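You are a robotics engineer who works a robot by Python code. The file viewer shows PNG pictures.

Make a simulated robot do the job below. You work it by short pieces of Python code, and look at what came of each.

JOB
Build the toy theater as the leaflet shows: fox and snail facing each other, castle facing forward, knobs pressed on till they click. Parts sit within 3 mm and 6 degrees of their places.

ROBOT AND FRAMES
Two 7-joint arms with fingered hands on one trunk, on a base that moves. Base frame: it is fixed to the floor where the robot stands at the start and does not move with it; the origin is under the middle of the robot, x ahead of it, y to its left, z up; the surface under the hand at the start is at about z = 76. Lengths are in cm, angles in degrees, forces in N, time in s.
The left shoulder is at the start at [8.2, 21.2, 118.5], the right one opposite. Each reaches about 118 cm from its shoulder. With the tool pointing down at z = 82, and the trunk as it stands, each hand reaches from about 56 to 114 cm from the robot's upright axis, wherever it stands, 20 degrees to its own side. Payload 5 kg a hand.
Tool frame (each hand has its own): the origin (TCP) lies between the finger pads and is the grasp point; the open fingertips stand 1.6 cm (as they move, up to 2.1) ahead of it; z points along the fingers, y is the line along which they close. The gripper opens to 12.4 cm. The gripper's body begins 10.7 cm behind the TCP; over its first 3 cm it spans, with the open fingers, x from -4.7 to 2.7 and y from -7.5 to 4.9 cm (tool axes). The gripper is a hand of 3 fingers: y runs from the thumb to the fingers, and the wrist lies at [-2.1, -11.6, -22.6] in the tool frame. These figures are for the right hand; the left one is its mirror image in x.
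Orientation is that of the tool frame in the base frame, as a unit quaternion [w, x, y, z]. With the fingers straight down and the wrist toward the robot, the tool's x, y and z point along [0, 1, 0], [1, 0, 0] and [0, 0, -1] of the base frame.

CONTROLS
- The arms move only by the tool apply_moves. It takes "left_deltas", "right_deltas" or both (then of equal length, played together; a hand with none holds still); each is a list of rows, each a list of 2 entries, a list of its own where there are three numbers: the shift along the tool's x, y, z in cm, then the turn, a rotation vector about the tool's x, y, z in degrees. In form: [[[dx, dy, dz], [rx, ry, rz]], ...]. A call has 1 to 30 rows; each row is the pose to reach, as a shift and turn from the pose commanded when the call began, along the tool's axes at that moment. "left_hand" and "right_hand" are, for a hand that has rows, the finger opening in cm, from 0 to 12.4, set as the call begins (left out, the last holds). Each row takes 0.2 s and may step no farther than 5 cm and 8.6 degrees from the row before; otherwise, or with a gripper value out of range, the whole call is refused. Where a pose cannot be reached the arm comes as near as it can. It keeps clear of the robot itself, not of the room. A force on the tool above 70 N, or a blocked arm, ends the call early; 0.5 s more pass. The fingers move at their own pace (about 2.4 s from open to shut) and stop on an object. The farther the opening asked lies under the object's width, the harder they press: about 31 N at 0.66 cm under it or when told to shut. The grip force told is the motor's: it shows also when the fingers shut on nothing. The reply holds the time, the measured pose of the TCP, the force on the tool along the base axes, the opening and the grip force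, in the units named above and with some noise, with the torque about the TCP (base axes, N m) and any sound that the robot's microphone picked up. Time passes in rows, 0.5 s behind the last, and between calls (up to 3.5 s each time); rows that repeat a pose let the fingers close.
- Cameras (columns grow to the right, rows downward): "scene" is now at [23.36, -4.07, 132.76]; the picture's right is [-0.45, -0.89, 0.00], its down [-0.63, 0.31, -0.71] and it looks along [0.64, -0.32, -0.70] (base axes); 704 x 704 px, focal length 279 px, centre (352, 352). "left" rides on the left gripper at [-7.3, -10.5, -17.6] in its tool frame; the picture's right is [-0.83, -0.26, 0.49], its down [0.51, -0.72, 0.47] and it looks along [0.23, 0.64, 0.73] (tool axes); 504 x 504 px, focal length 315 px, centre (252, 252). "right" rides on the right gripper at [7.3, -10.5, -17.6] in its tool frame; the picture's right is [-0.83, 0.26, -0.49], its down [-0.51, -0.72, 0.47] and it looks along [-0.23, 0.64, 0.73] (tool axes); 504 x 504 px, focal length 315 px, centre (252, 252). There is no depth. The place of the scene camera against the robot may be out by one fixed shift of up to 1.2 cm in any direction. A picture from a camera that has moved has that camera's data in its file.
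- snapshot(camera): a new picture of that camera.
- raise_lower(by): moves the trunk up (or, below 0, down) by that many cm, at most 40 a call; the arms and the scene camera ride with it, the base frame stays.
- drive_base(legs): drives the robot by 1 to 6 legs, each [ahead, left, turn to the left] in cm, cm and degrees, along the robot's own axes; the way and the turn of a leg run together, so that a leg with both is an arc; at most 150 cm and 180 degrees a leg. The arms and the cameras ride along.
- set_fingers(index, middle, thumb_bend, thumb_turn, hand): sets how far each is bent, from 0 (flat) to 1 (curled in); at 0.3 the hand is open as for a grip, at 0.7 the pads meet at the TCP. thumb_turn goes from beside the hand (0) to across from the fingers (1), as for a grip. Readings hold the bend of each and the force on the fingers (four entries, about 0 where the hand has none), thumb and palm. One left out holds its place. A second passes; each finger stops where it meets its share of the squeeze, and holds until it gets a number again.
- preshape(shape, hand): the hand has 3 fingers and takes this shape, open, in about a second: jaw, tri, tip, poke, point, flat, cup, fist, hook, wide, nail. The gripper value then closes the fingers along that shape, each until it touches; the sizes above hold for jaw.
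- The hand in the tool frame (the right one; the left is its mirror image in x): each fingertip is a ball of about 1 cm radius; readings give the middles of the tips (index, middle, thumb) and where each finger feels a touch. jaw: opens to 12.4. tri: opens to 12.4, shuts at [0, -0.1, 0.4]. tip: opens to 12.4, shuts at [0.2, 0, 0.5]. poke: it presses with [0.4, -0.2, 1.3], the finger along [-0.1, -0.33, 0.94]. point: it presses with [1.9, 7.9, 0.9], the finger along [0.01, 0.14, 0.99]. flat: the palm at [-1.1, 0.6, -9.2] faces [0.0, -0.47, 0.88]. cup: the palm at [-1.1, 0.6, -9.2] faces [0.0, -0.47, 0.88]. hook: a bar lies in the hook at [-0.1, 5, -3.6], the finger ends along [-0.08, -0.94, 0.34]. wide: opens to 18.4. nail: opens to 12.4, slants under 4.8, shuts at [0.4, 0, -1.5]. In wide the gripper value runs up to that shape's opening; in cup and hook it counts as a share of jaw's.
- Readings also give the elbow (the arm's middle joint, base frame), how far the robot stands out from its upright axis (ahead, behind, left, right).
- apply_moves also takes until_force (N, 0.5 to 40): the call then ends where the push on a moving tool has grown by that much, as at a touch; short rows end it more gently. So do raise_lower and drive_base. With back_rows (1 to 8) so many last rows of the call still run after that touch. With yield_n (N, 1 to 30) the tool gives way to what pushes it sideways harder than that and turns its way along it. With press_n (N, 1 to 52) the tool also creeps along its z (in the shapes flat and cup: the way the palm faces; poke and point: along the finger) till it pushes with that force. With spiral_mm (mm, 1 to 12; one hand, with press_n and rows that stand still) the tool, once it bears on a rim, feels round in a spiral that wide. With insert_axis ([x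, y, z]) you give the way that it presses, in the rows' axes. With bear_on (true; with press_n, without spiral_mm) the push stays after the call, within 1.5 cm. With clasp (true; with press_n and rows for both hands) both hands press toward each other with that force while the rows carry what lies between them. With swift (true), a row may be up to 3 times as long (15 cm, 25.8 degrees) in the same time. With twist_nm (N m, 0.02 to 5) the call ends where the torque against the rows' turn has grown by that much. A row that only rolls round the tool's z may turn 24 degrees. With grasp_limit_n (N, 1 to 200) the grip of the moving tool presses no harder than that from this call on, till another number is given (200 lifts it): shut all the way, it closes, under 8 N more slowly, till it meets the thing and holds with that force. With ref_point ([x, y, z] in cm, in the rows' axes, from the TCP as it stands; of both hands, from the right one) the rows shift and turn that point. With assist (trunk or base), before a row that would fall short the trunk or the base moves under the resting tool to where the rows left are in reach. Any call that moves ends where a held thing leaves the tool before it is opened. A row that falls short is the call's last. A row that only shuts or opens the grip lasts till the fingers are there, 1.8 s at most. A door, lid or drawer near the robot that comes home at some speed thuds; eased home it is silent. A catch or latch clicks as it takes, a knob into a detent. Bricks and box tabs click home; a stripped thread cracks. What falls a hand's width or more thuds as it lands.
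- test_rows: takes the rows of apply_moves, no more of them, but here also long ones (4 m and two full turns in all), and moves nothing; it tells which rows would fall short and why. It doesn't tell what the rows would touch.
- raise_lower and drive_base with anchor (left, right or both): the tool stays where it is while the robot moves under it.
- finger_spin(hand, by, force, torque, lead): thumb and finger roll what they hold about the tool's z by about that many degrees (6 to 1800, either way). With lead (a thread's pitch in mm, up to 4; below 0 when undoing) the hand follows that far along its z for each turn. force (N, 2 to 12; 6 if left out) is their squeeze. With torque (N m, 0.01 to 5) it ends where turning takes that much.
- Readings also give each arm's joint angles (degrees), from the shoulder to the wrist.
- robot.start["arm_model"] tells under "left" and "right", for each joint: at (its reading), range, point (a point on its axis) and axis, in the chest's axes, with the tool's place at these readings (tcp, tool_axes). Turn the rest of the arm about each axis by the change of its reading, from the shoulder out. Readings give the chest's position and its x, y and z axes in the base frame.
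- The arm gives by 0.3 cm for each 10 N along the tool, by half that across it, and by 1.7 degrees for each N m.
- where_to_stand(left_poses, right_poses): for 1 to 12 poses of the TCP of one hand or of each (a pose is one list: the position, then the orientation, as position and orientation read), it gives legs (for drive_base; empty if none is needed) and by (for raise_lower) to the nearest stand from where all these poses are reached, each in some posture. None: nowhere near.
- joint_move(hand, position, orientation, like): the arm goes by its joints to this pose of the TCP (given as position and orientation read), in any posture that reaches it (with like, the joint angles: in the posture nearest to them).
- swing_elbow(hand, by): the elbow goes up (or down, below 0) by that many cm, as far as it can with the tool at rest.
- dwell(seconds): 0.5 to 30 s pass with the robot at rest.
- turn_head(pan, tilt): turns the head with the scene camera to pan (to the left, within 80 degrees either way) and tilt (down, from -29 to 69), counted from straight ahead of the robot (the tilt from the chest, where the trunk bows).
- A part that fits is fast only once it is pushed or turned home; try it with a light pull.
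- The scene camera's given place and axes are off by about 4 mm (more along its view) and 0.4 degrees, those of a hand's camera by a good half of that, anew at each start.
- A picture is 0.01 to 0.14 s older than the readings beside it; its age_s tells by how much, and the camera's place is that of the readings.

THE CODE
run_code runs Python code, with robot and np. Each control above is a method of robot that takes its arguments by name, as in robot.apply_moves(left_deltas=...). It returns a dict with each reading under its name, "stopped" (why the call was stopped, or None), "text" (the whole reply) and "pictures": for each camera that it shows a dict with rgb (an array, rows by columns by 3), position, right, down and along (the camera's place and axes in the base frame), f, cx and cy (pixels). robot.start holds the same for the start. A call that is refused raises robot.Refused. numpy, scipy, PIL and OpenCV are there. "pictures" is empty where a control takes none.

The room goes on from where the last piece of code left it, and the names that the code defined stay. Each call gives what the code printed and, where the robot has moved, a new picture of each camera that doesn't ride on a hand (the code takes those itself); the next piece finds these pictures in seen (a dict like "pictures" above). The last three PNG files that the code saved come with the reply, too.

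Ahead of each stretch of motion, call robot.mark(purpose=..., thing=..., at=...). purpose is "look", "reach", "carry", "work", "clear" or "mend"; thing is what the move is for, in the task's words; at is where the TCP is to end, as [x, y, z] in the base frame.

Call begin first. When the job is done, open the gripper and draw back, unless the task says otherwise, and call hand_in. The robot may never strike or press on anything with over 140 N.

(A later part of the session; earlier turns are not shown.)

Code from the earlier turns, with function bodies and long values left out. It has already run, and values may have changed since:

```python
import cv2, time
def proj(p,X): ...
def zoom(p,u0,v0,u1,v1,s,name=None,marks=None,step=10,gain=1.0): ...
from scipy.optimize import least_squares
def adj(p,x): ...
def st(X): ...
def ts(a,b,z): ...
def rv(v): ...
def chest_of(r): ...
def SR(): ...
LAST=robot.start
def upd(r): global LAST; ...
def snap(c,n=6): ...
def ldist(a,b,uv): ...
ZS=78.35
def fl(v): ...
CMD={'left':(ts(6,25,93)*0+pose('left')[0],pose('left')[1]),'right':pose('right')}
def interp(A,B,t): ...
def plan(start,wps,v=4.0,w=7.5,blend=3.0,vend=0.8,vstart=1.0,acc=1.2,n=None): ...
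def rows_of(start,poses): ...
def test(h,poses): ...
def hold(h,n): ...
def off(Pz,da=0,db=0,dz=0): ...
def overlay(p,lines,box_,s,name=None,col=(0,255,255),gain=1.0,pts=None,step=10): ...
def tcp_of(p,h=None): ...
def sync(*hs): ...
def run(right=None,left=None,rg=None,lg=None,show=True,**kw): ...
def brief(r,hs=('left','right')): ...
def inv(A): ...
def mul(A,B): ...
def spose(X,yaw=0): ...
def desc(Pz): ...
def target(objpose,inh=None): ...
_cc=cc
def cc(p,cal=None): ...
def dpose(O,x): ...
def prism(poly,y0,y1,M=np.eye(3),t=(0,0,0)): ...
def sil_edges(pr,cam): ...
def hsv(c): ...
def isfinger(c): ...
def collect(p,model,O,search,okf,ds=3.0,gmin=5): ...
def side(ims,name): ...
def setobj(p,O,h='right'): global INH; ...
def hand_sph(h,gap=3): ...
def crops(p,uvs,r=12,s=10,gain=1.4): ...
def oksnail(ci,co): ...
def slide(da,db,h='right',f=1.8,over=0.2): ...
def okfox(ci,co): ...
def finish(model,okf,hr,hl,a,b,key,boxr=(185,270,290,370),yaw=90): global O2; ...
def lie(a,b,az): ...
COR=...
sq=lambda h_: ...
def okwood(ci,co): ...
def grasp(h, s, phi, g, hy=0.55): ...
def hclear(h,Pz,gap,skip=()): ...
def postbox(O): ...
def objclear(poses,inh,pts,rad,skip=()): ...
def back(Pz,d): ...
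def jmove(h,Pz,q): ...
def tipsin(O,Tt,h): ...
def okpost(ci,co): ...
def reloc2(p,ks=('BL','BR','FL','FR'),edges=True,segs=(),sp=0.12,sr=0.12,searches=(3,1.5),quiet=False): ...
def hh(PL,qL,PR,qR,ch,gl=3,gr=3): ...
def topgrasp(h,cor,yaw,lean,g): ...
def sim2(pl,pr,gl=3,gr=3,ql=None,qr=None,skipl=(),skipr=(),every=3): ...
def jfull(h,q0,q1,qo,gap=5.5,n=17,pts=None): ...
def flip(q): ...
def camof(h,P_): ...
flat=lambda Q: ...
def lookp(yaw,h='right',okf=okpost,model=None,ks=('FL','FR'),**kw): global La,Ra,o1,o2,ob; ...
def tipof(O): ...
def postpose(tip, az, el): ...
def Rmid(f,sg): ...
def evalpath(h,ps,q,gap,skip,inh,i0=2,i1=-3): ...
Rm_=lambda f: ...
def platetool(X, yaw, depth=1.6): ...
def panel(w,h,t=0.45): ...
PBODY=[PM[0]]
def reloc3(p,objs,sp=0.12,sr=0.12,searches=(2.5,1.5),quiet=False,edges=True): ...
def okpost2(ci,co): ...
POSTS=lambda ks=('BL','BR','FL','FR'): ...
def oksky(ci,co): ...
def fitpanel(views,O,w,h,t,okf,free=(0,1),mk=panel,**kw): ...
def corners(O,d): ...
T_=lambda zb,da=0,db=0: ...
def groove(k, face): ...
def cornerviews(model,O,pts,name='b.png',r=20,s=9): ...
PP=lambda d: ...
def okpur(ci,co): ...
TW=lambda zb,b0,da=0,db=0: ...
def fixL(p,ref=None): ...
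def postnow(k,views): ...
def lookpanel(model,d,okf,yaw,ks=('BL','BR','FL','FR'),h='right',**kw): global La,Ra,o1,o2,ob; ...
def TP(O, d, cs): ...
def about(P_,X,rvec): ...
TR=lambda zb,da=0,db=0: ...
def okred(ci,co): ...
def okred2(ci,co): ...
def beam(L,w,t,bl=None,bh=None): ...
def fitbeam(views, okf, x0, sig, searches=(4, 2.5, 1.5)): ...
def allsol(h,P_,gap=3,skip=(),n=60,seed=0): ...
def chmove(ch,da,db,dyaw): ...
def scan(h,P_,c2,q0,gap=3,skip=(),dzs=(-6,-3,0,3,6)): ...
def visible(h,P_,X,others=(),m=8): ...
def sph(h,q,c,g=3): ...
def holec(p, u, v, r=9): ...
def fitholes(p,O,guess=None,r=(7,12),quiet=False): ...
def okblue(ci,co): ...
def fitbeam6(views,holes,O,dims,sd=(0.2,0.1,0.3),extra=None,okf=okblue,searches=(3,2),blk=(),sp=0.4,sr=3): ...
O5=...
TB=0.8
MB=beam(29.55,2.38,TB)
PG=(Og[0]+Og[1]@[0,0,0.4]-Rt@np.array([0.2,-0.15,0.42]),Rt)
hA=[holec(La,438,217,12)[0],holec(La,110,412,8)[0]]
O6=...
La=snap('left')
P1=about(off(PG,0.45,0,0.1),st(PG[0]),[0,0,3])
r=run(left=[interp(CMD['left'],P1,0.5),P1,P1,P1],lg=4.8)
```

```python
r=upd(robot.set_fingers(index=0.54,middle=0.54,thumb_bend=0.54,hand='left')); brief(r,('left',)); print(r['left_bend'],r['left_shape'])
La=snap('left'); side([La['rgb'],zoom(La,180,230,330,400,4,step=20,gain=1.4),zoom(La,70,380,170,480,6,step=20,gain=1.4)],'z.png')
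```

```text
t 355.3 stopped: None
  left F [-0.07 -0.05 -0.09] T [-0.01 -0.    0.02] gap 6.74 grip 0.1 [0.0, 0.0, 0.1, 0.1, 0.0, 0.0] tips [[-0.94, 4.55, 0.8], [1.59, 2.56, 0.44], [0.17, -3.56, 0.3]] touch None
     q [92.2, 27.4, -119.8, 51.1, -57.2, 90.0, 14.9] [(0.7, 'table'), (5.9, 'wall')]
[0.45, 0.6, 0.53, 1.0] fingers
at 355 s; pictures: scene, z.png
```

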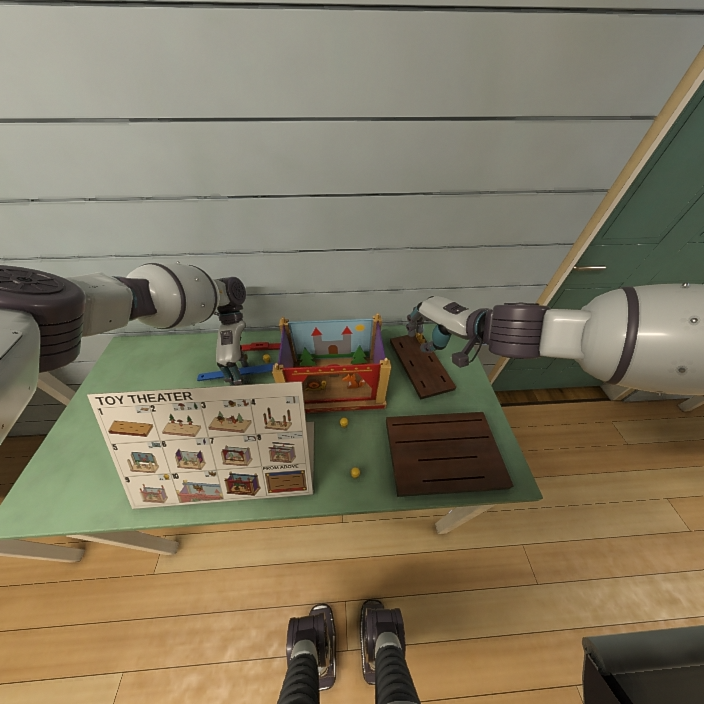

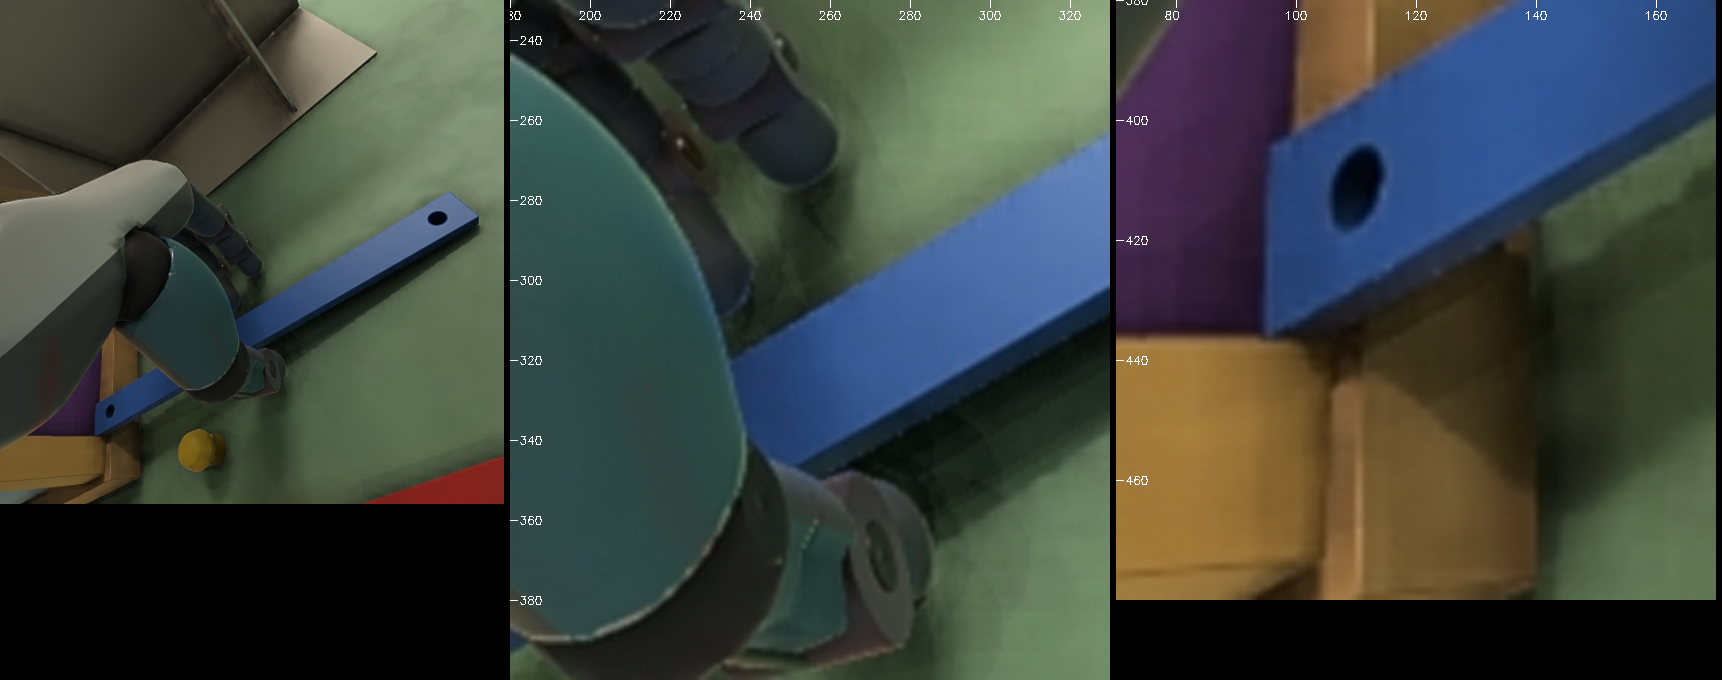

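```python
sync('left'); r=run(left=hold('left',3),lg=4.6); print(r['left_bend'],r['left_shape'])
```

```text
left at [ 4.47 29.06 78.17] err [0.   0.   0.01] rot [ 0. -0. -0.]
t 357.1 stopped: None
  left F [ 0.09 -0.07 -0.13] T [-0.02  0.01  0.02] gap 4.68 grip 0.0 [0.0, 0.0, 0.0, 0.1, 0.0, 0.0] tips [[-0.77, 3.33, 0.42], [1.53, 3.29, 0.49], [0.03, -3.45, 0.31]] touch None
     q [92.2, 27.4, -119.8, 51.1, -57.2, 90.1, 14.9] [(0.8, 'table'), (5.9, 'wall')]
[0.55, 0.55, 0.55, 1.0] jaw
at 357 s; pictures: scene
```

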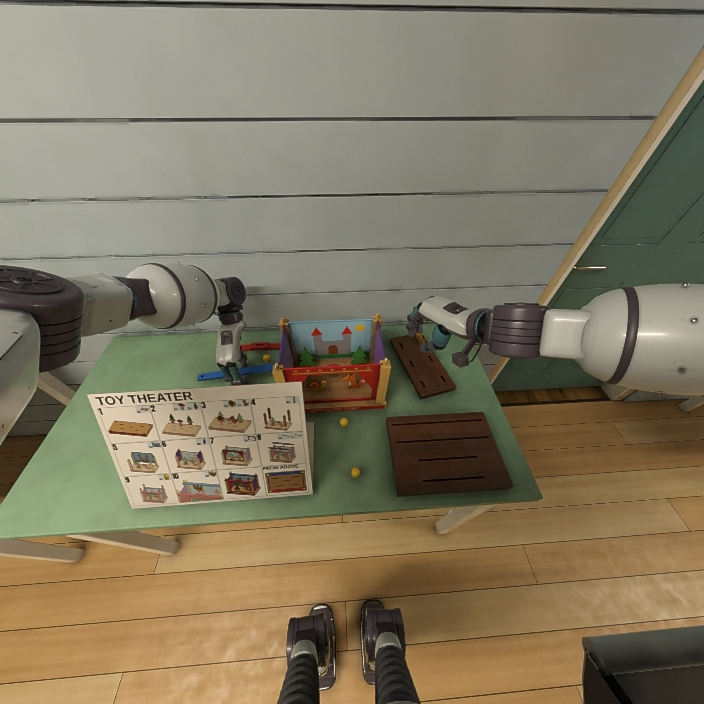

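```python
r=run(left=hold('left',4),lg=0,grasp_limit_n=14); print(r['left_bend'],r['left_shape'])
La=snap('left'); side([La['rgb'],zoom(La,180,230,330,400,4,step=20,gain=1.4),zoom(La,70,360,170,460,6,step=20,gain=1.4)],'z.png')
```

```text
left at [ 4.47 29.13 78.29] err [0.   0.06 0.12] rot [0.11 0.09 0.03]
t 359.3 stopped: None
  left F [0.04 0.1  0.35] T [ 0.03 -0.01 -0.02] gap 1.4 grip 14.3 [10.6, 4.4, 0.1, 0.0, 15.0, 0.0] tips [[-0.85, 1.5, 0.6], [1.51, 1.59, 0.55], [0.11, -2.38, 0.43]] touch [[-0.79, 0.75, 0.61], [1.47, 0.81, 0.41], [0.05, -1.64, 0.42]]
     q [92.2, 27.4, -119.8, 51.2, -57.2, 90.1, 14.9] [(0.3, 'blue'), (6.0, 'wall')]
[0.65, 0.66, 0.62, 1.0] jaw
at 359 s; pictures: scene, z.png
```

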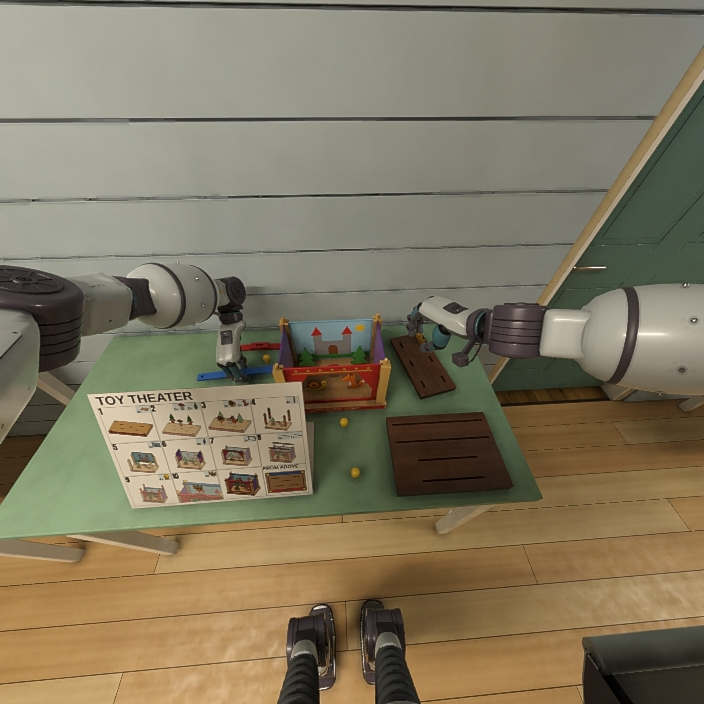

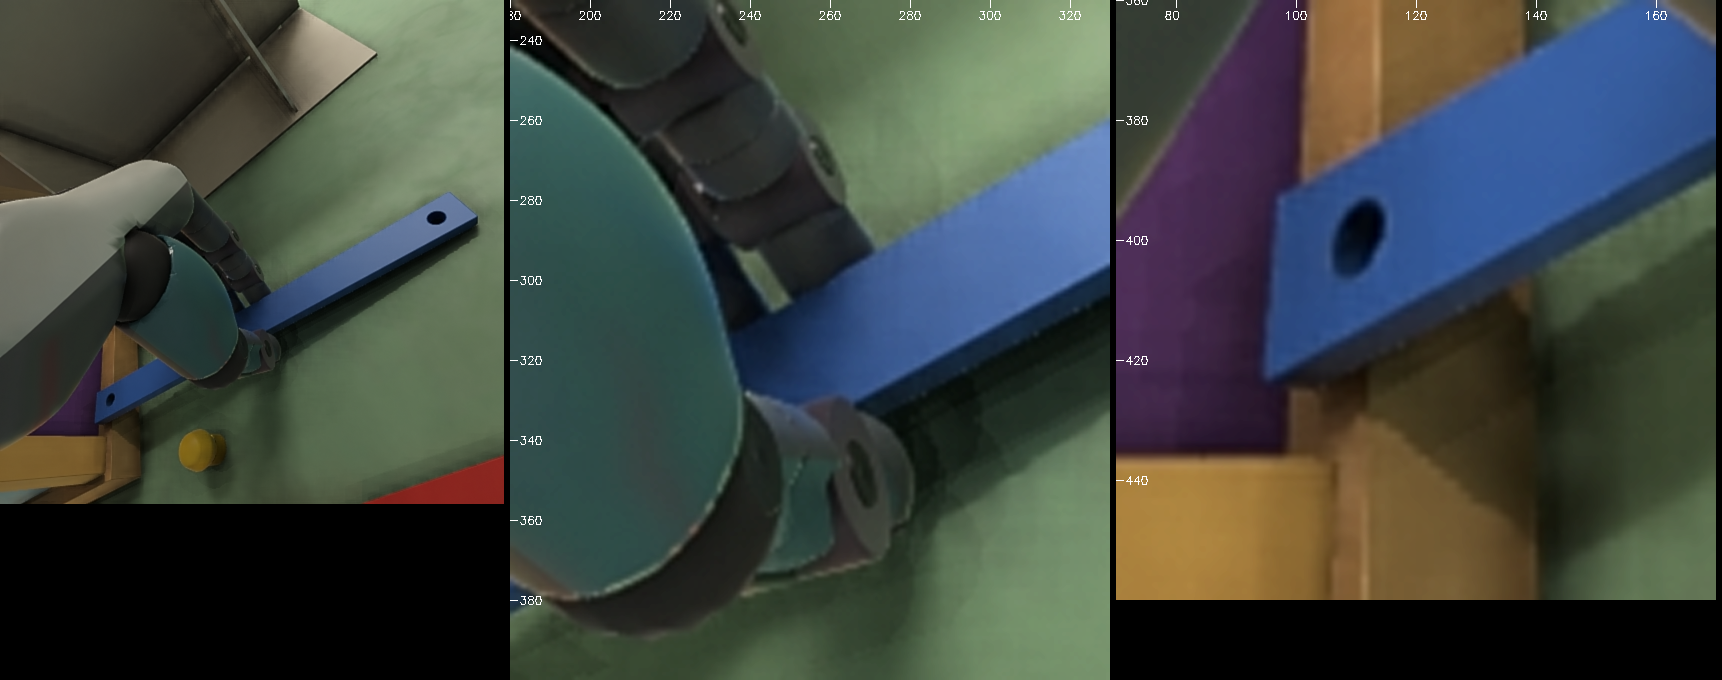

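```python
hA=[holec(La,436,217,12)[0],holec(La,110,399,8)[0]]
m_,O6,ob=fitbeam6([La],[(La,1,hA[0]),(La,-1,hA[1])],(O5[0]+SR()@[0.7,0,0],O5[1]@rv([0,0,2])),(29.55,2.38,0.8),sd=(.03,.02,.02),searches=(5,3,2),extra=lambda Q:np.r_[Q[1][2,1]/0.03,(Q[1][2,0]+0.1)/0.006])
Tt=tcp_of(La); INB=mul(inv(Tt),O6); print(INB[0],tipsin(O6,Tt,'left'))
ch=chest_of(LAST); CMD['left']=Tt
def BP(X,yaw): return target(spose(X,yaw),INB)
c0=st(O6[0])
wps=[off(Tt,-0.3,1.8,2.0),BP((4.5,31.5,87),90),BP((4.5,31,95),75),BP((5,27,101),20),BP((6,18,101.5),-45),BP((7.6,6,101),-85),BP((8.2,0,99.6),-90)]
pl=plan(Tt,wps,v=4,w=8,blend=[1.5,4,5,6,6,3],vstart=0.5,vend=0.8); print(len(pl))
BPTS=[(x,y,0.4) for x in np.linspace(-14.4,14.4,13) for y in(-0.8,0.8)]
print(objclear(pl[2:],INB,BPTS,0.55,skip=('blue','table','stage')))
for i in range(0,12,1): print(i,objclear(pl[i:i+1],INB,BPTS,0.45,skip=('blue','table','stage')),end=';')
ql,qr=sim2(pl,[CMD['right']],gl=2.4,gr=2.6,skipl=('blue','table'),every=3); test('left',pl)
```

```text
n [205] rms 0.19 holes [-0.01  0.11 -0.05 -0.  ] dims [29.53  2.37  0.81] sd [0.02 0.01 0.03 0.53 0.14 0.08 0.02 0.01 0.01]
  centre [ 4.78 28.85 77.26] holes(under) [ 4.62 41.97 75.84] [ 4.94 15.72 78.67] pitch -6.15 roll -2.34
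[ 0.18 -0.31  1.05] [[ 1.04  1.78  0.53]
 [-1.32  1.89  0.57]
 [ 0.05 -2.09  0.54]]
29
(2.0, 'pBL', 26)
0 (1.2, 'pBL', 0);1 (2.1, 'pBL', 0);2 (2.4, 'pBL', 0);3 (2.9, 'pBL', 0);4 (3.0, 'wL', 0);5 (2.9, 'wL', 0);6 (3.1, 'wL', 0);7 (3.7, 'wL', 0);8 (4.0, 'pFL', 0);9 (4.1, 'pFL', 0);10 (5.0, 'pFL', 0);11 (6.3, 'pFL', 0);0 L [ 4. 30. 79.] [  93.   28. -120.   52.  -57.   90.   15.] (6.0, 'wall') R [ -4. -22. 100.] [ 103.   70. -114.  127.   19.  -36.   72.] (7.0, 'pFR') hh 44.5
3 L [ 4. 32. 89.] [ 102.   31. -122.   60.  -59.   97.   20.] (5.0, 'wall') R [ -4. -22. 100.] [ 103.   70. -114.  127.   19.  -36.   72.] (7.0, 'pFR') hh 44.3
6 L [ 4. 31. 97.] [ 110.   31. -124.   71.  -68.  103.    9.] (5.8, 'wall') R [ -4. -22. 100.] [ 103.   70. -114.  127.   19.  -36.   72.] (7.0, 'pFR') hh 40.0
9 L [  5.  29. 100.] [ 115.   30. -125.   80.  -78.  102.   -5.] (6.0, 'wall') R [ -4. -22. 100.] [ 103.   70. -114.  127.   19.  -36.   72.] (7.0, 'pFR') hh 34.9
12 L [  5.  27. 102.] [ 119.   30. -127.   89.  -89.   99.  -19.] (8.5, 'wall') R [ -4. -22. 100.] [ 103.   70. -114.  127.   19.  -36.   72.] (7.0, 'pFR') hh 31.7
15 L [  6.  24. 102.] [ 121.   30. -128.   98. -100.   92.  -32.] (7.3, 'pBL') R [ -4. -22. 100.] [ 103.   70. -114.  127.   19.  -36.   72.] (7.0, 'pFR') hh 29.1
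18 L [  6.  20. 102.] [ 124.   31. -130.  105. -111.   84.  -45.] (5.2, 'pBL') R [ -4. -22. 100.] [ 103.   70. -114.  127.   19.  -36.   72.] (7.0, 'pFR') hh 26.9
21 L [  7.  15. 102.] [ 125.   31. -130.  108. -121.   73.  -59.] (3.8, 'pBL') R [ -4. -22. 100.] [ 103.   70. -114.  127.   19.  -36.   72.] (7.0, 'pFR') hh 22.4
24 L [  8.   8. 102.] [ 124.   29. -130.  108. -127.   60.  -73.] (3.7, 'pBL') R [ -4. -22. 100.] [ 103.   70. -114.  127.   19.  -36.   72.] (7.0, 'pFR') hh 18.4
27 L [  8.   1. 101.] [ 122.   24. -128.  104. -128.   54.  -79.] (4.2, 'sky') R [ -4. -22. 100.] [ 103.   70. -114.  127.   19.  -36.   72.] (7.0, 'pFR') hh 13.6
28 L [  8.  -0. 101.] [ 121.   23. -128.  103. -128.   53.  -79.] (3.9, 'sky') R [ -4. -22. 100.] [ 103.   70. -114.  127.   19.  -36.   72.] (7.0, 'pFR') hh 12.6
rows 29 min hh 12.6 L (3.4, 'pBL') R (7.0, 'pFR') err 0.0
test: left hand would fall short: row 29 (row 29: joint 3, 7 at its end (1 is at the shoulder); short by 0.3 cm and 53.0 degrees; another posture of the arm reaches the last pose; with assist the robot looks for a place from which the rows are in reach)
at 359 s; pictures: scene
```

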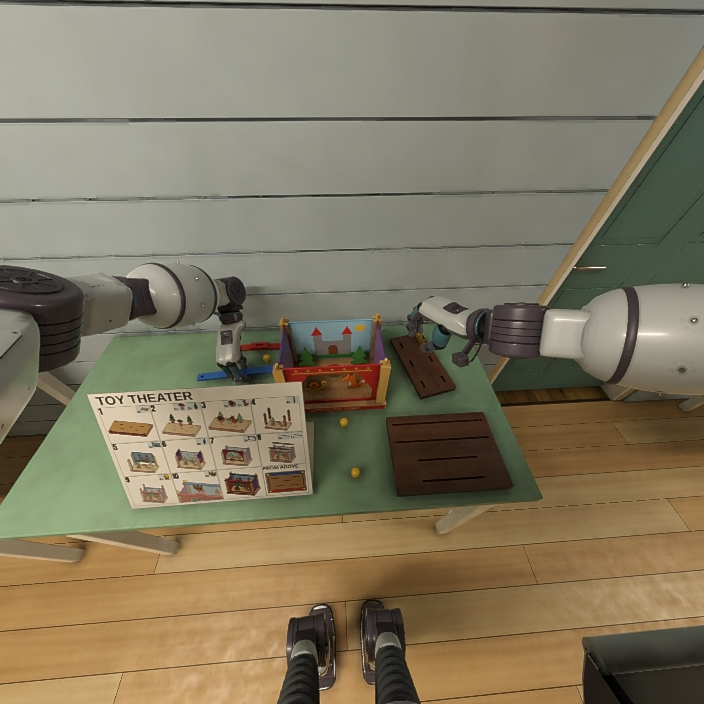

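```python
_rows_of0=rows_of
def rows_of(S,poses):
    rows=_rows_of0(S,poses); prev=np.zeros(3)
    for r_ in rows:
        v=np.array(r_[1],float); n=np.linalg.norm(v)
        if n>150:
            v2=v*(n-360)/n
            if np.linalg.norm(v2-prev)<np.linalg.norm(v-prev): v=v2; r_[1]=[float(x) for x in v]
        prev=v
    return rows
print(np.round(rows_of(CMD['left'],pl)[-3:],1)); test('left',pl)
```

```text
[[[ 28.6  -3.6 -20.3]
  [ -8.5  -3.9 178.1]]

 [[ 30.3  -3.7 -19.7]
  [ -8.5  -3.8 179.7]]

 [[ 31.4  -3.8 -19.3]
  [ -8.5  -3.7 180.6]]]
test: every row is in reach
at 359 s; pictures: scene
```

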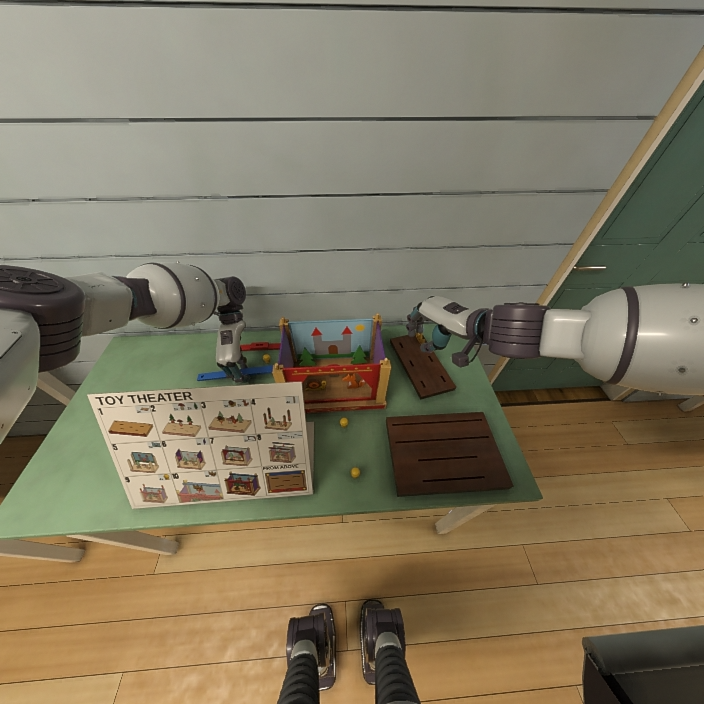

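```python
robot.mark(purpose='carry',thing='blue beam',at=fl(target(spose((8.2,0,95.68),-90),INB)[0]))
p1=plan(Tt,[off(Tt,-0.3,1.8,2.0),BP((4.5,31.5,85),90)],v=3,w=8,blend=1.5,vstart=0.5,vend=2)
r=run(left=p1)
Lb=snap('left',2); hB=[holec(Lb,436,217,12)[0],holec(Lb,110,399,8)[0]]; print(np.array(hB)-hA)
if not r['stopped'] and np.nanmax(np.abs(np.array(hB)-hA))<3 and np.isfinite(hB[0]).all():
    pl=plan(CMD['left'],wps[2:],v=4,w=8,blend=[5,6,6,3],vstart=2,vend=0.8); print(len(pl),objclear(pl,INB,BPTS,0.55,skip=('blue','table','stage')))
    r=run(left=pl)
La=snap('left',8);Ra=snap('right',8); side([La['rgb'],Ra['rgb']],'z.png')
```

```text
left at [ 4.03 31.61 85.89] err [-0.21 -0.06 -0.18] rot [-0.41 -0.1   0.17]
t 360.7 stopped: None
  left F [-0.44  0.81 -0.5 ] T [-0.05 -0.01  0.04] gap 1.4 grip 13.9 [10.5, 4.4, 0.0, 0.0, 15.0, 0.0] tips [[-0.85, 1.5, 0.6], [1.44, 1.52, 0.53], [-0.02, -2.39, 0.4]] touch [[-0.95, 0.84, 0.61], [1.52, 0.78, 0.52], [0.04, -1.57, 0.36]]
     q [99.5, 30.0, -122.6, 58.0, -58.1, 95.5, 20.4] [(7.9, 'blue'), (5.2, 'wall')]
[[ 0.37  0.14]
 [-2.32 -0.26]]
26 (2.0, 'pBL', 25)
left at [  8.57  -0.32 100.62] err [ 0.1  -0.15 -0.05] rot [-0.12  0.34 -0.1 ]
t 366.4 stopped: None
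  left F [ 0.28 -0.23 -0.9 ] T [0.01 0.04 0.04] gap 1.4 grip 13.9 [11.7, 3.5, 0.0, 0.0, 15.1, 0.0] tips [[-0.91, 1.47, 0.58], [1.44, 1.52, 0.53], [-0.1, -2.39, 0.41]] touch [[-0.88, 0.89, 0.59], [1.57, 0.76, 0.46], [-0.14, -1.67, 0.31]]
     q [117.4, 25.2, -122.4, 103.3, -128.8, 57.3, -83.4] [(3.8, 'sky'), (17.7, 'leaflet')]
at 366 s; pictures: scene, z.png
```

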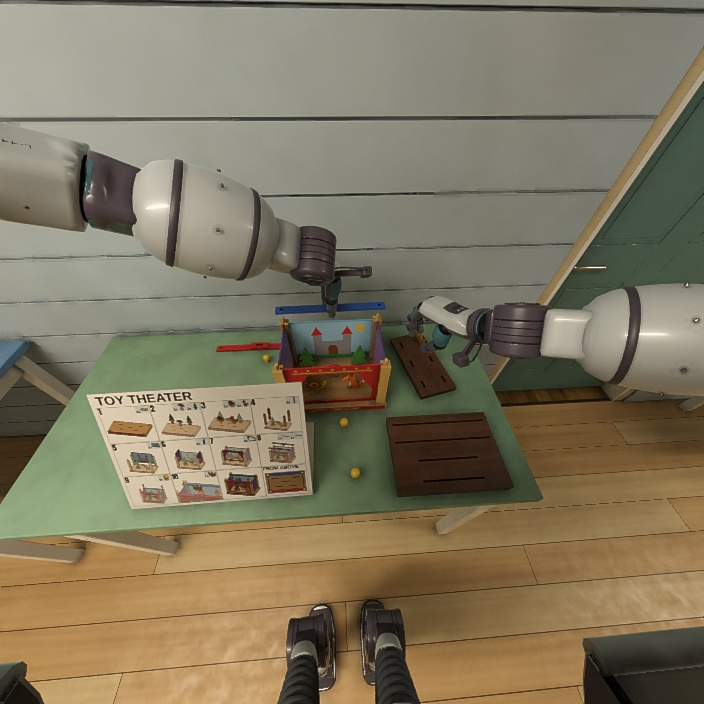

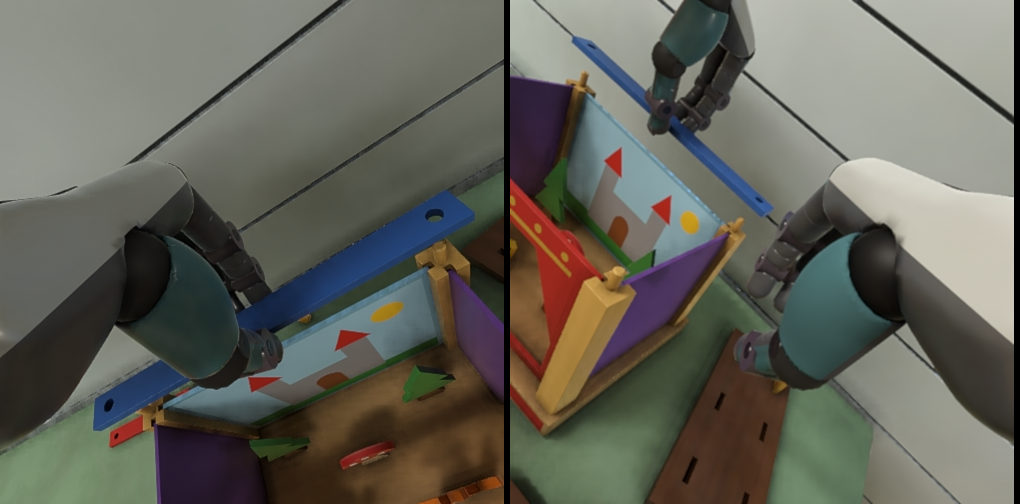

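```python
reloc3(Ra,POSTS(('BL','BR','FR')),sp=0.25,sr=0.15,searches=(4,2.5,1.5)); 
print({k:desc(v) for k,v in COR.items()})
side([zoom(La,405,185,485,285,8,step=10,gain=1.7),zoom(La,85,380,175,450,8,step=10,gain=2.0)],'z.png')
side([zoom(Ra,55,28,105,105,11,step=10,gain=1.3),zoom(Ra,205,185,275,250,11,step=10,gain=1.3)],'z2.png')
```

```text
reloc3 right n 23 35 [ 0.34  0.39 -0.3 ] [ 0.08 -0.05  0.01] rms 0.08
{'FL': (array([-8.2 , 13.2 , 78.68]), array([0., 0., 0.])), 'FR': (array([ -8.2 , -13.2 ,  78.68]), array([ 0.,  0., 90.])), 'BR': (array([  8.2 , -13.2 ,  78.68]), array([  0.,   0., 180.])), 'BL': (array([ 8.2 , 13.2 , 78.68]), array([  0.,   0., -90.]))}
at 366 s; pictures: z.png, z2.png
```

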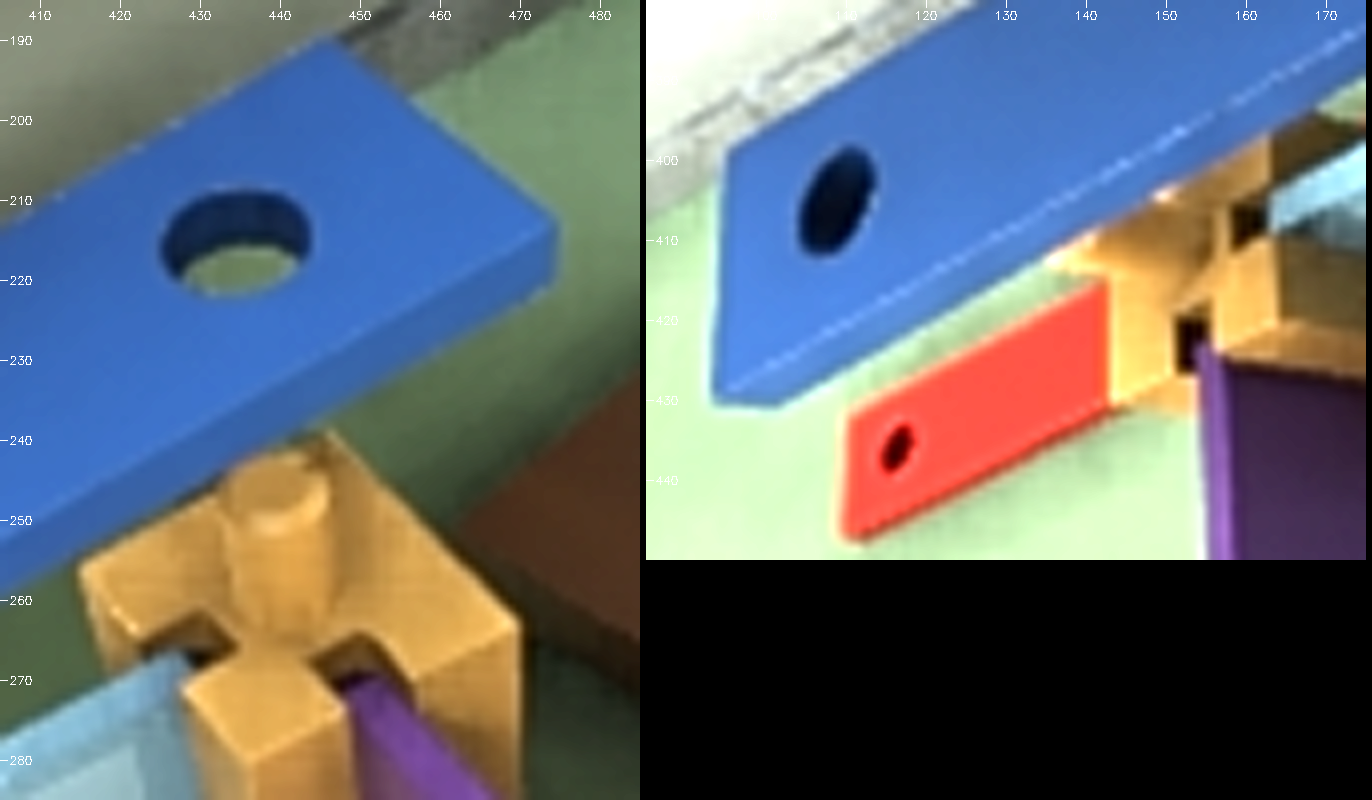

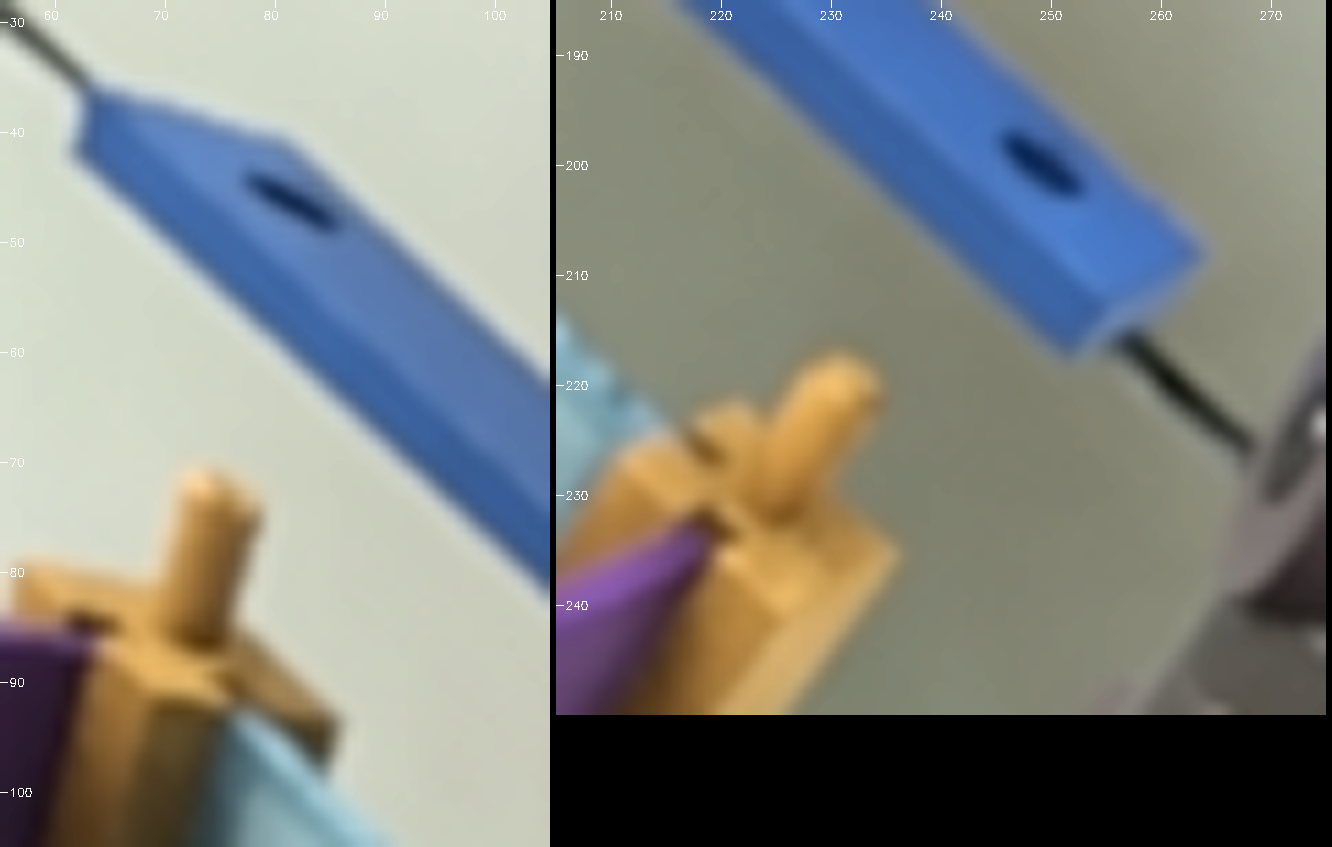

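```python
MZ=np.array([[1,0,0],[0,0,-1],[0,1,0.]])
def cyl(r,z0,z1,n=12): 
    t=np.arange(n)*2*np.pi/n; return prism(np.c_[r*np.cos(t),r*np.sin(t)]/np.sqrt(np.cos(np.pi/n)),z0,z1,MZ)
PPIN=PBODY+[cyl(0.4,17,18.75)]
def okpin(ci,co):
    h,s,v=hsv(ci); ho,so_,vo=hsv(co); return 26<h<50 and s>0.45 and v>0.2 and not (15<ho<50 and so_>0.35) and not isfinger(co) or (26<h<50 and s>0.45 and v>0.2 and 55<ho<140 and so_<0.3 and vo>0.25)
def stage_edges(p):
    a0=p.get('adj'); oe=reloc2(p,ks=(),quiet=True); pc=cc(p); E=[]
    cs=[ts(i*10,j*15,ZS) for i,j in((1,1),(1,-1),(-1,-1),(-1,1))]
    for o in oe:
        d=[abs(ldist(proj(pc,np.array([cs[i]*0.6+cs[(i+1)%4]*0.4])),proj(pc,np.array([cs[i]*0.4+cs[(i+1)%4]*0.6])),o[3][None])[0]) for i in range(4)]; i=int(np.argmin(d))
        E.append((cs[i]*0.6+cs[(i+1)%4]*0.4,cs[i]*0.4+cs[(i+1)%4]*0.6,o[3]))
    p.pop('adj',None)
    if a0 is not None: p['adj']=a0
    return E
def joint(views,objs,pts=(),csig=(0.3,0.15),searches=(2.5,1.5),edges=(),extra=None,quiet=False):
    # objs: name -> dict(m,O,ok,sig); pts: (view,name,X,uv,sd)
    names=list(objs); nv=len(views); E={id(p):stage_edges(p) for p in edges}
    base=[_cc(p,None) for p in views]; x=np.r_[np.concatenate([p.get('adj',np.zeros(6)) for p in views]),np.zeros(6*len(names))]
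    sig=np.r_[np.tile(np.repeat(csig,3),nv),np.concatenate([objs[k]['sig'] for k in names])]
    def Q(x,k): j=6*nv+6*names.index(k); return dpose(objs[k]['O'],x[j:j+6])
    for s in searches:
        G=[]; OB=[]
        for i,p in enumerate(views):
            p['adj']=x[6*i:6*i+6].copy()
            for k in names:
                o=objs[k]
                if o['m'] is None or (o['O'][0]-base[i]['position'])@base[i]['along']<5: continue
                ob=collect(p,o['m'],Q(x,k),s,o['ok']); OB+=ob
                if ob: G.append((i,k,np.array([o[1] for o in ob]),np.array([o[2] for o in ob]),np.array([o[3] for o in ob]),np.array([o[4] for o in ob])))
            if E.get(id(p)): e=E[id(p)]; G.append((i,None,np.array([o[0] for o in e]),np.array([o[1] for o in e]),np.array([o[2] for o in e]),np.ones(len(e))*0.7))
        def res(x):
            pcs=[adj(base[i],x[6*i:6*i+6]) for i in range(nv)]; Qs={k:Q(x,k) for k in names}; Qs[None]=(np.zeros(3),np.eye(3)); r=[]
            for i,k,A,B,uv,w in G:
                v=ldist(proj(pcs[i],Qs[k][0]+A@Qs[k][1].T),proj(pcs[i],Qs[k][0]+B@Qs[k][1].T),uv)*w/0.6; r.append(np.sign(v)*np.sqrt(2*np.log1p(v*v/2)))
            rp=[(proj(pcs[[id(v) for v in views].index(id(p))],Qs[k][0]+Qs[k][1]@np.array(X,float))-uv)/sd for p,k,X,uv,sd in pts]
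            return np.concatenate(rp+r+[x/sig]+([extra(Qs)] if extra else []))
        so=least_squares(res,x,x_scale=sig); x=so.x
    for i,p in enumerate(views): p['adj']=x[6*i:6*i+6].copy()
    if not quiet:
        print('edges',[(views[g[0]]['cam'][0],g[1],len(g[4])) for g in G]); print('pts',np.round(so.fun[:2*len(pts)].reshape(-1,2)*np.array([p[4] for p in pts])[:,None],1).tolist() if pts else '')
        for p in views: print(p['cam'],'adj',SR().T@p['adj'][:3],SR().T@p['adj'][3:])
    return {k:Q(x,k) for k in names},OB
PSIG=np.array([0.02,0.02,0.03,0.5,0.5,1.5]); ZPIN=18.9
def postobj(k,O=None): return dict(m=PPIN,O=O or COR[k],ok=okpin,sig=PSIG)
def pcorner(k,da,db): return COR[k][1].T@(SR()@np.array([da*1.2,db*1.2,17.0]))
La.pop('adj',None); La['adj']=np.r_[SR()@[0.1,0.2,-0.2],0,0,0]
objs={'BL':postobj('BL'),'BR':postobj('BR'),'FR':postobj('FR'),'beam':dict(m=MB,O=mul(tcp_of(La),INB),ok=okblue,sig=np.array([.5,.5,.5,3,3,3]))}
pts=[(La,'BR',pcorner('BR',-1,1),(436.3,279.3),.6),(La,'BR',pcorner('BR',1,1),(414.8,255.7),.6),(La,'BR',pcorner('BR',1,-1),(446.3,238.3),.6),(La,'BR',pcorner('BR',-1,-1),(470.2,263.2),.6),(La,'BR',(0,0,ZPIN),(439.8,246.2),.4),
(La,'BL',pcorner('BL',-1,1),(142.8,431.2),.5),(La,'BL',pcorner('BL',-1,-1),(164.2,420.0),.6),
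(Ra,'BL',(0,0,ZPIN),(75.3,72.6),.5),(Ra,'BR',(0,0,ZPIN),(231.3,219.3),.5),(Ra,'BL',pcorner('BL',1,-1),(86.2,93.3),.6),(Ra,'BR',pcorner('BR',1,-1),(236.3,235.3),.6),
(La,'beam',(13.2,0,TB),(434.6,215.3),.2),(La,'beam',(-13.2,0,TB),holec(La,109,405,9)[0],.2),(Ra,'beam',(-13.2,0,TB),(81.6,46.3),.3),(Ra,'beam',(13.2,0,TB),(249.2,200.0),.3)]
Qs,_=joint([La,Ra],{k:dict(v,m=None) for k,v in objs.items()},pts,searches=(1,),edges=(Ra,))
objs['beam']['O']=Qs['beam']
Qs,OB=joint([La,Ra],objs,pts,edges=(Ra,))
def report(Qs,kl,kr,sl=-1):
    B=Qs['beam']; out=[]
    for k,s in ((kl,sl),(kr,-sl)):
        pin=st(Qs[k][0]+Qs[k][1]@[0,0,ZPIN]); hole=st(B[0]+B[1]@[s*13.2,0,0]); print(k,'pin',pin,'hole',hole,'hole-pin',hole-pin); out.append((pin,hole))
    print('roll',round(np.degrees(np.arcsin(B[1][2,1])),2),'pin dist',round(np.linalg.norm(out[0][0]-out[1][0]),2)); return out
rp=report(Qs,'BL','BR')
def showj(p,objs,Qs,OB,box_,s,gain=1.3):
    pc=cc(p); ln=[]
    for k,o in objs.items():
        O=Qs[k]; cam=O[1].T@(pc['position']-O[0]); ln+=[[O[0]+O[1]@A,O[0]+O[1]@B] for pr in o['m'] for A,B in sil_edges(pr,cam)[0]]
    im=overlay(p,ln,box_,s,gain=gain)
    for o in OB:
        if o[0] is p: cv2.circle(im,tuple(np.round((o[3]-box_[:2])*s-0.5).astype(int).tolist()),2,(255,0,255),-1)
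    return im
side([showj(La,objs,Qs,OB,(405,185,485,285),8,1.6),showj(La,objs,Qs,OB,(85,380,175,450),8,1.8)],'z.png')
side([showj(Ra,objs,Qs,OB,(55,28,105,105),11),showj(Ra,objs,Qs,OB,(205,185,275,250),11)],'z2.png')
```

```text
edges [('r', None, 23)]
pts [[-0.1, 1.7], [0.3, 0.4], [0.3, 0.4], [0.6, -0.3], [-0.6, -0.5], [0.6, -0.2], [0.1, 0.1], [0.0, -0.9], [1.0, -0.1], [0.2, 0.6], [0.4, 0.8], [0.0, -0.0], [-0.1, -0.1], [-0.3, 0.2], [0.0, 0.1]]
left adj [-0.05  0.37  0.14] [ 0.06  0.08 -0.2 ]
right adj [-0.2   0.25  0.01] [0.17 0.02 0.05]
edges [('l', 'BL', 10), ('l', 'BR', 11), ('l', 'beam', 147), ('r', 'BL', 15), ('r', 'BR', 14), ('r', 'FR', 3), ('r', 'beam', 98), ('r', None, 23)]
pts [[-0.1, 1.9], [-0.0, 0.7], [-0.1, 0.5], [0.4, -0.4], [-1.0, -0.4], [0.5, -0.5], [-0.1, 0.0], [0.4, -1.1], [0.7, -0.5], [0.5, 0.5], [0.0, 0.4], [-0.2, -0.3], [-0.1, -0.4], [0.2, 0.1], [-0.0, -0.3]]
left adj [0.02 0.38 0.14] [ 0.13  0.16 -0.28]
right adj [-0.24  0.29 -0.01] [ 0.11 -0.08 -0.  ]
BL pin [ 8.28 13.65 97.58] hole [ 7.9  13.36 99.88] hole-pin [-0.38 -0.29  2.3 ]
BR pin [  8.11 -12.82  97.58] hole [  8.48 -13.03  99.64] hole-pin [ 0.36 -0.2   2.06]
roll -1.94 pin dist 26.48
at 366 s; pictures: z.png, z2.png
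```

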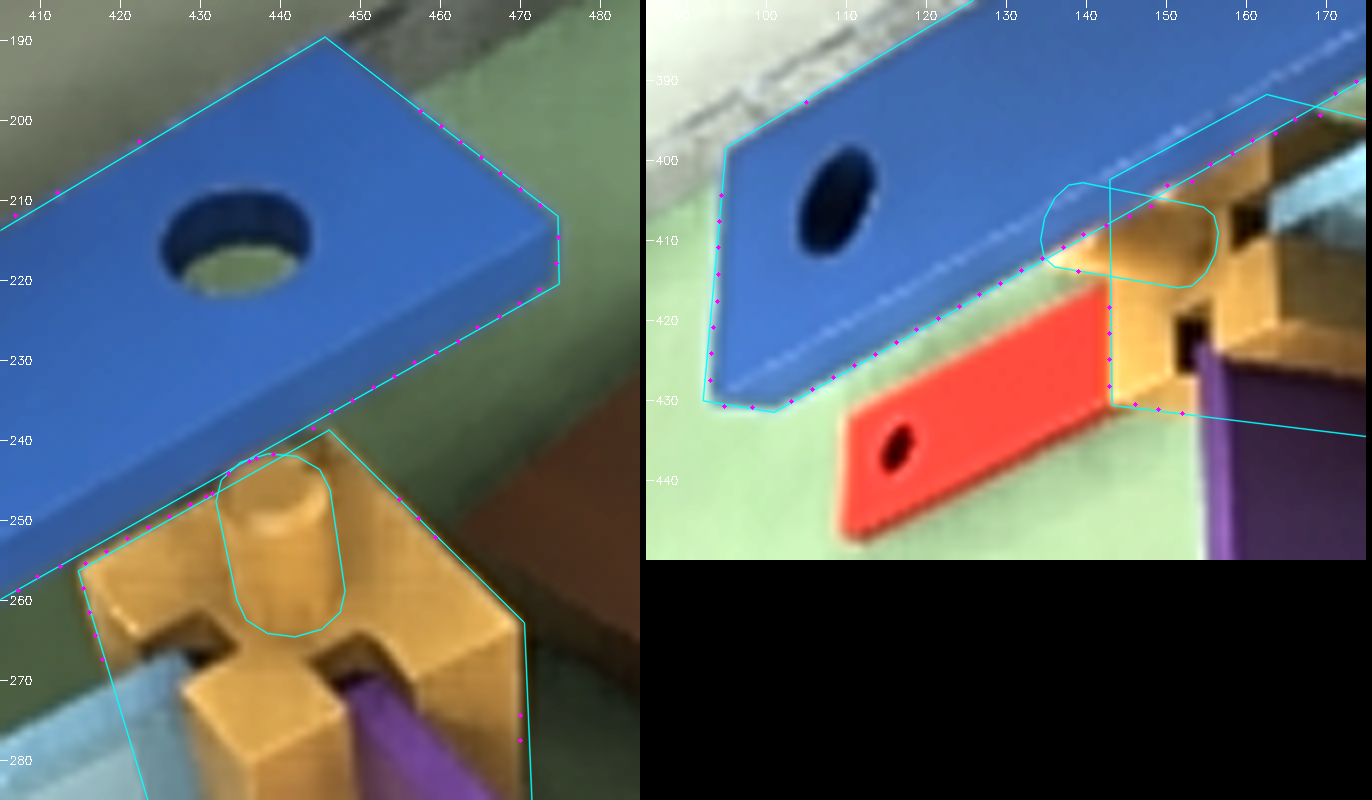

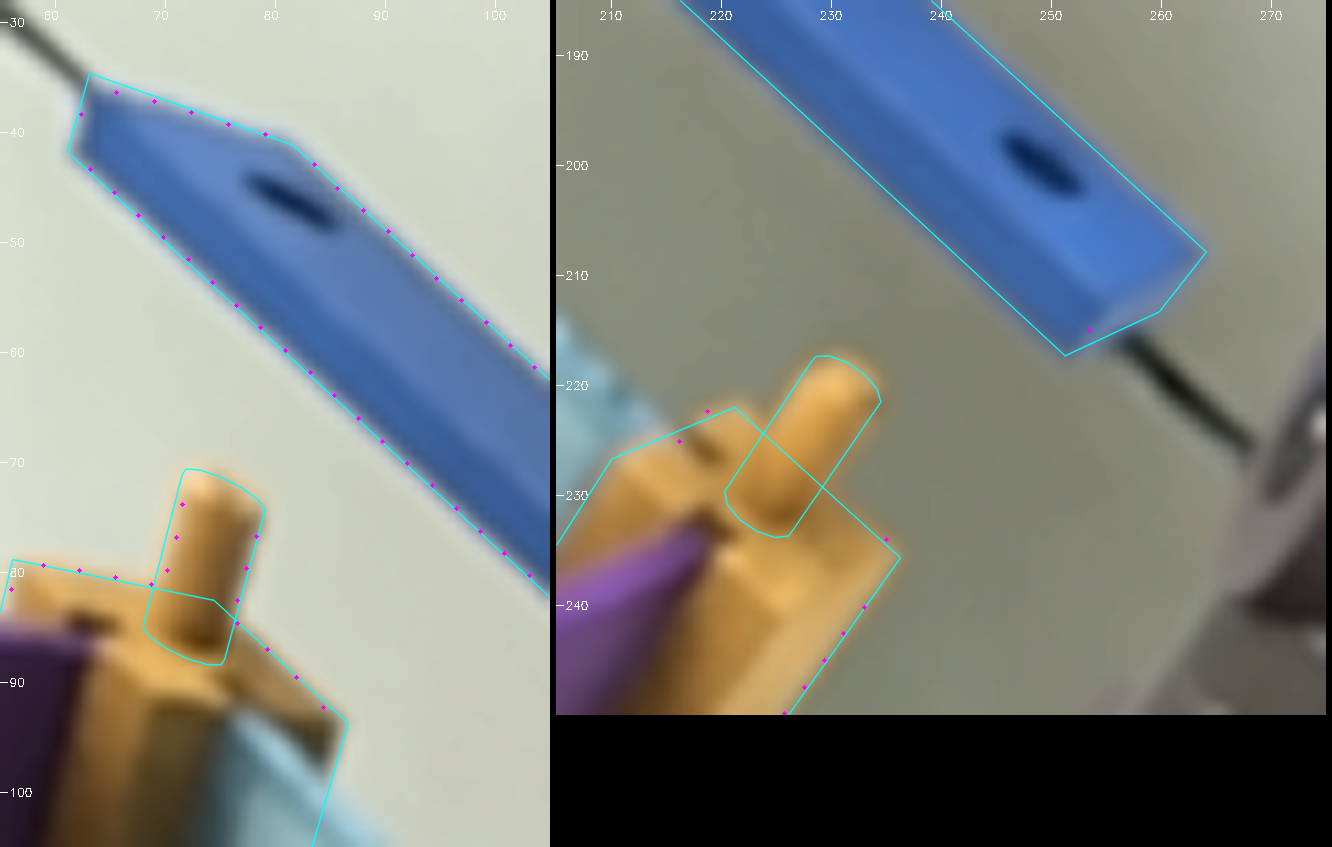

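```python
def beamgoal(Qs,kl,kr,hl,hr,sl=-1):
    pl_=Qs[kl][0]+Qs[kl][1]@[0,0,ZPIN]+[0,0,hl]; pr_=Qs[kr][0]+Qs[kr][1]@[0,0,ZPIN]+[0,0,hr]
    X=(pl_-pr_)*sl; X/=np.linalg.norm(X); Y=np.cross([0,0,1],X); Y/=np.linalg.norm(Y); return ((pl_+pr_)/2,np.stack([X,Y,np.cross(X,Y)],1))
setobj(La,Qs['beam'],'left'); G=target(beamgoal(Qs,'BL','BR',0.55,0.35))
pl=plan(CMD['left'],[G],v=0.5,w=1.0,vend=0.25,vstart=0.4); print(len(pl))
r=run(left=pl)
La=snap('left',8);Rb=snap('right',8)
side([zoom(La,405,185,485,285,8,step=10,gain=1.7),zoom(La,85,380,175,450,8,step=10,gain=2.0)],'z.png')
side([zoom(Rb,50,40,105,105,11,step=10,gain=1.3),zoom(Rb,200,190,265,250,11,step=10,gain=1.3)],'z2.png')
```

```text
4
left at [ 8.66  0.15 98.93] err [ 0.11 -0.13 -0.1 ] rot [-0.21 -0.13  0.49]
t 367.8 stopped: None
  left F [-0.15  0.16  0.  ] T [-0.01 -0.01  0.01] gap 1.48 grip 13.9 [12.4, 3.7, 0.0, 0.1, 16.1, 0.0] tips [[-0.79, 1.39, 0.55], [1.44, 1.52, 0.53], [-0.1, -2.39, 0.41]] touch [[-0.79, 0.79, 0.53], [1.5, 0.7, 0.43], [-0.07, -1.59, 0.38]]
     q [115.8, 25.9, -123.1, 104.0, -134.0, 56.5, -81.5] [(2.1, 'sky'), (15.3, 'leaflet')]
at 368 s; pictures: scene, z.png, z2.png
```

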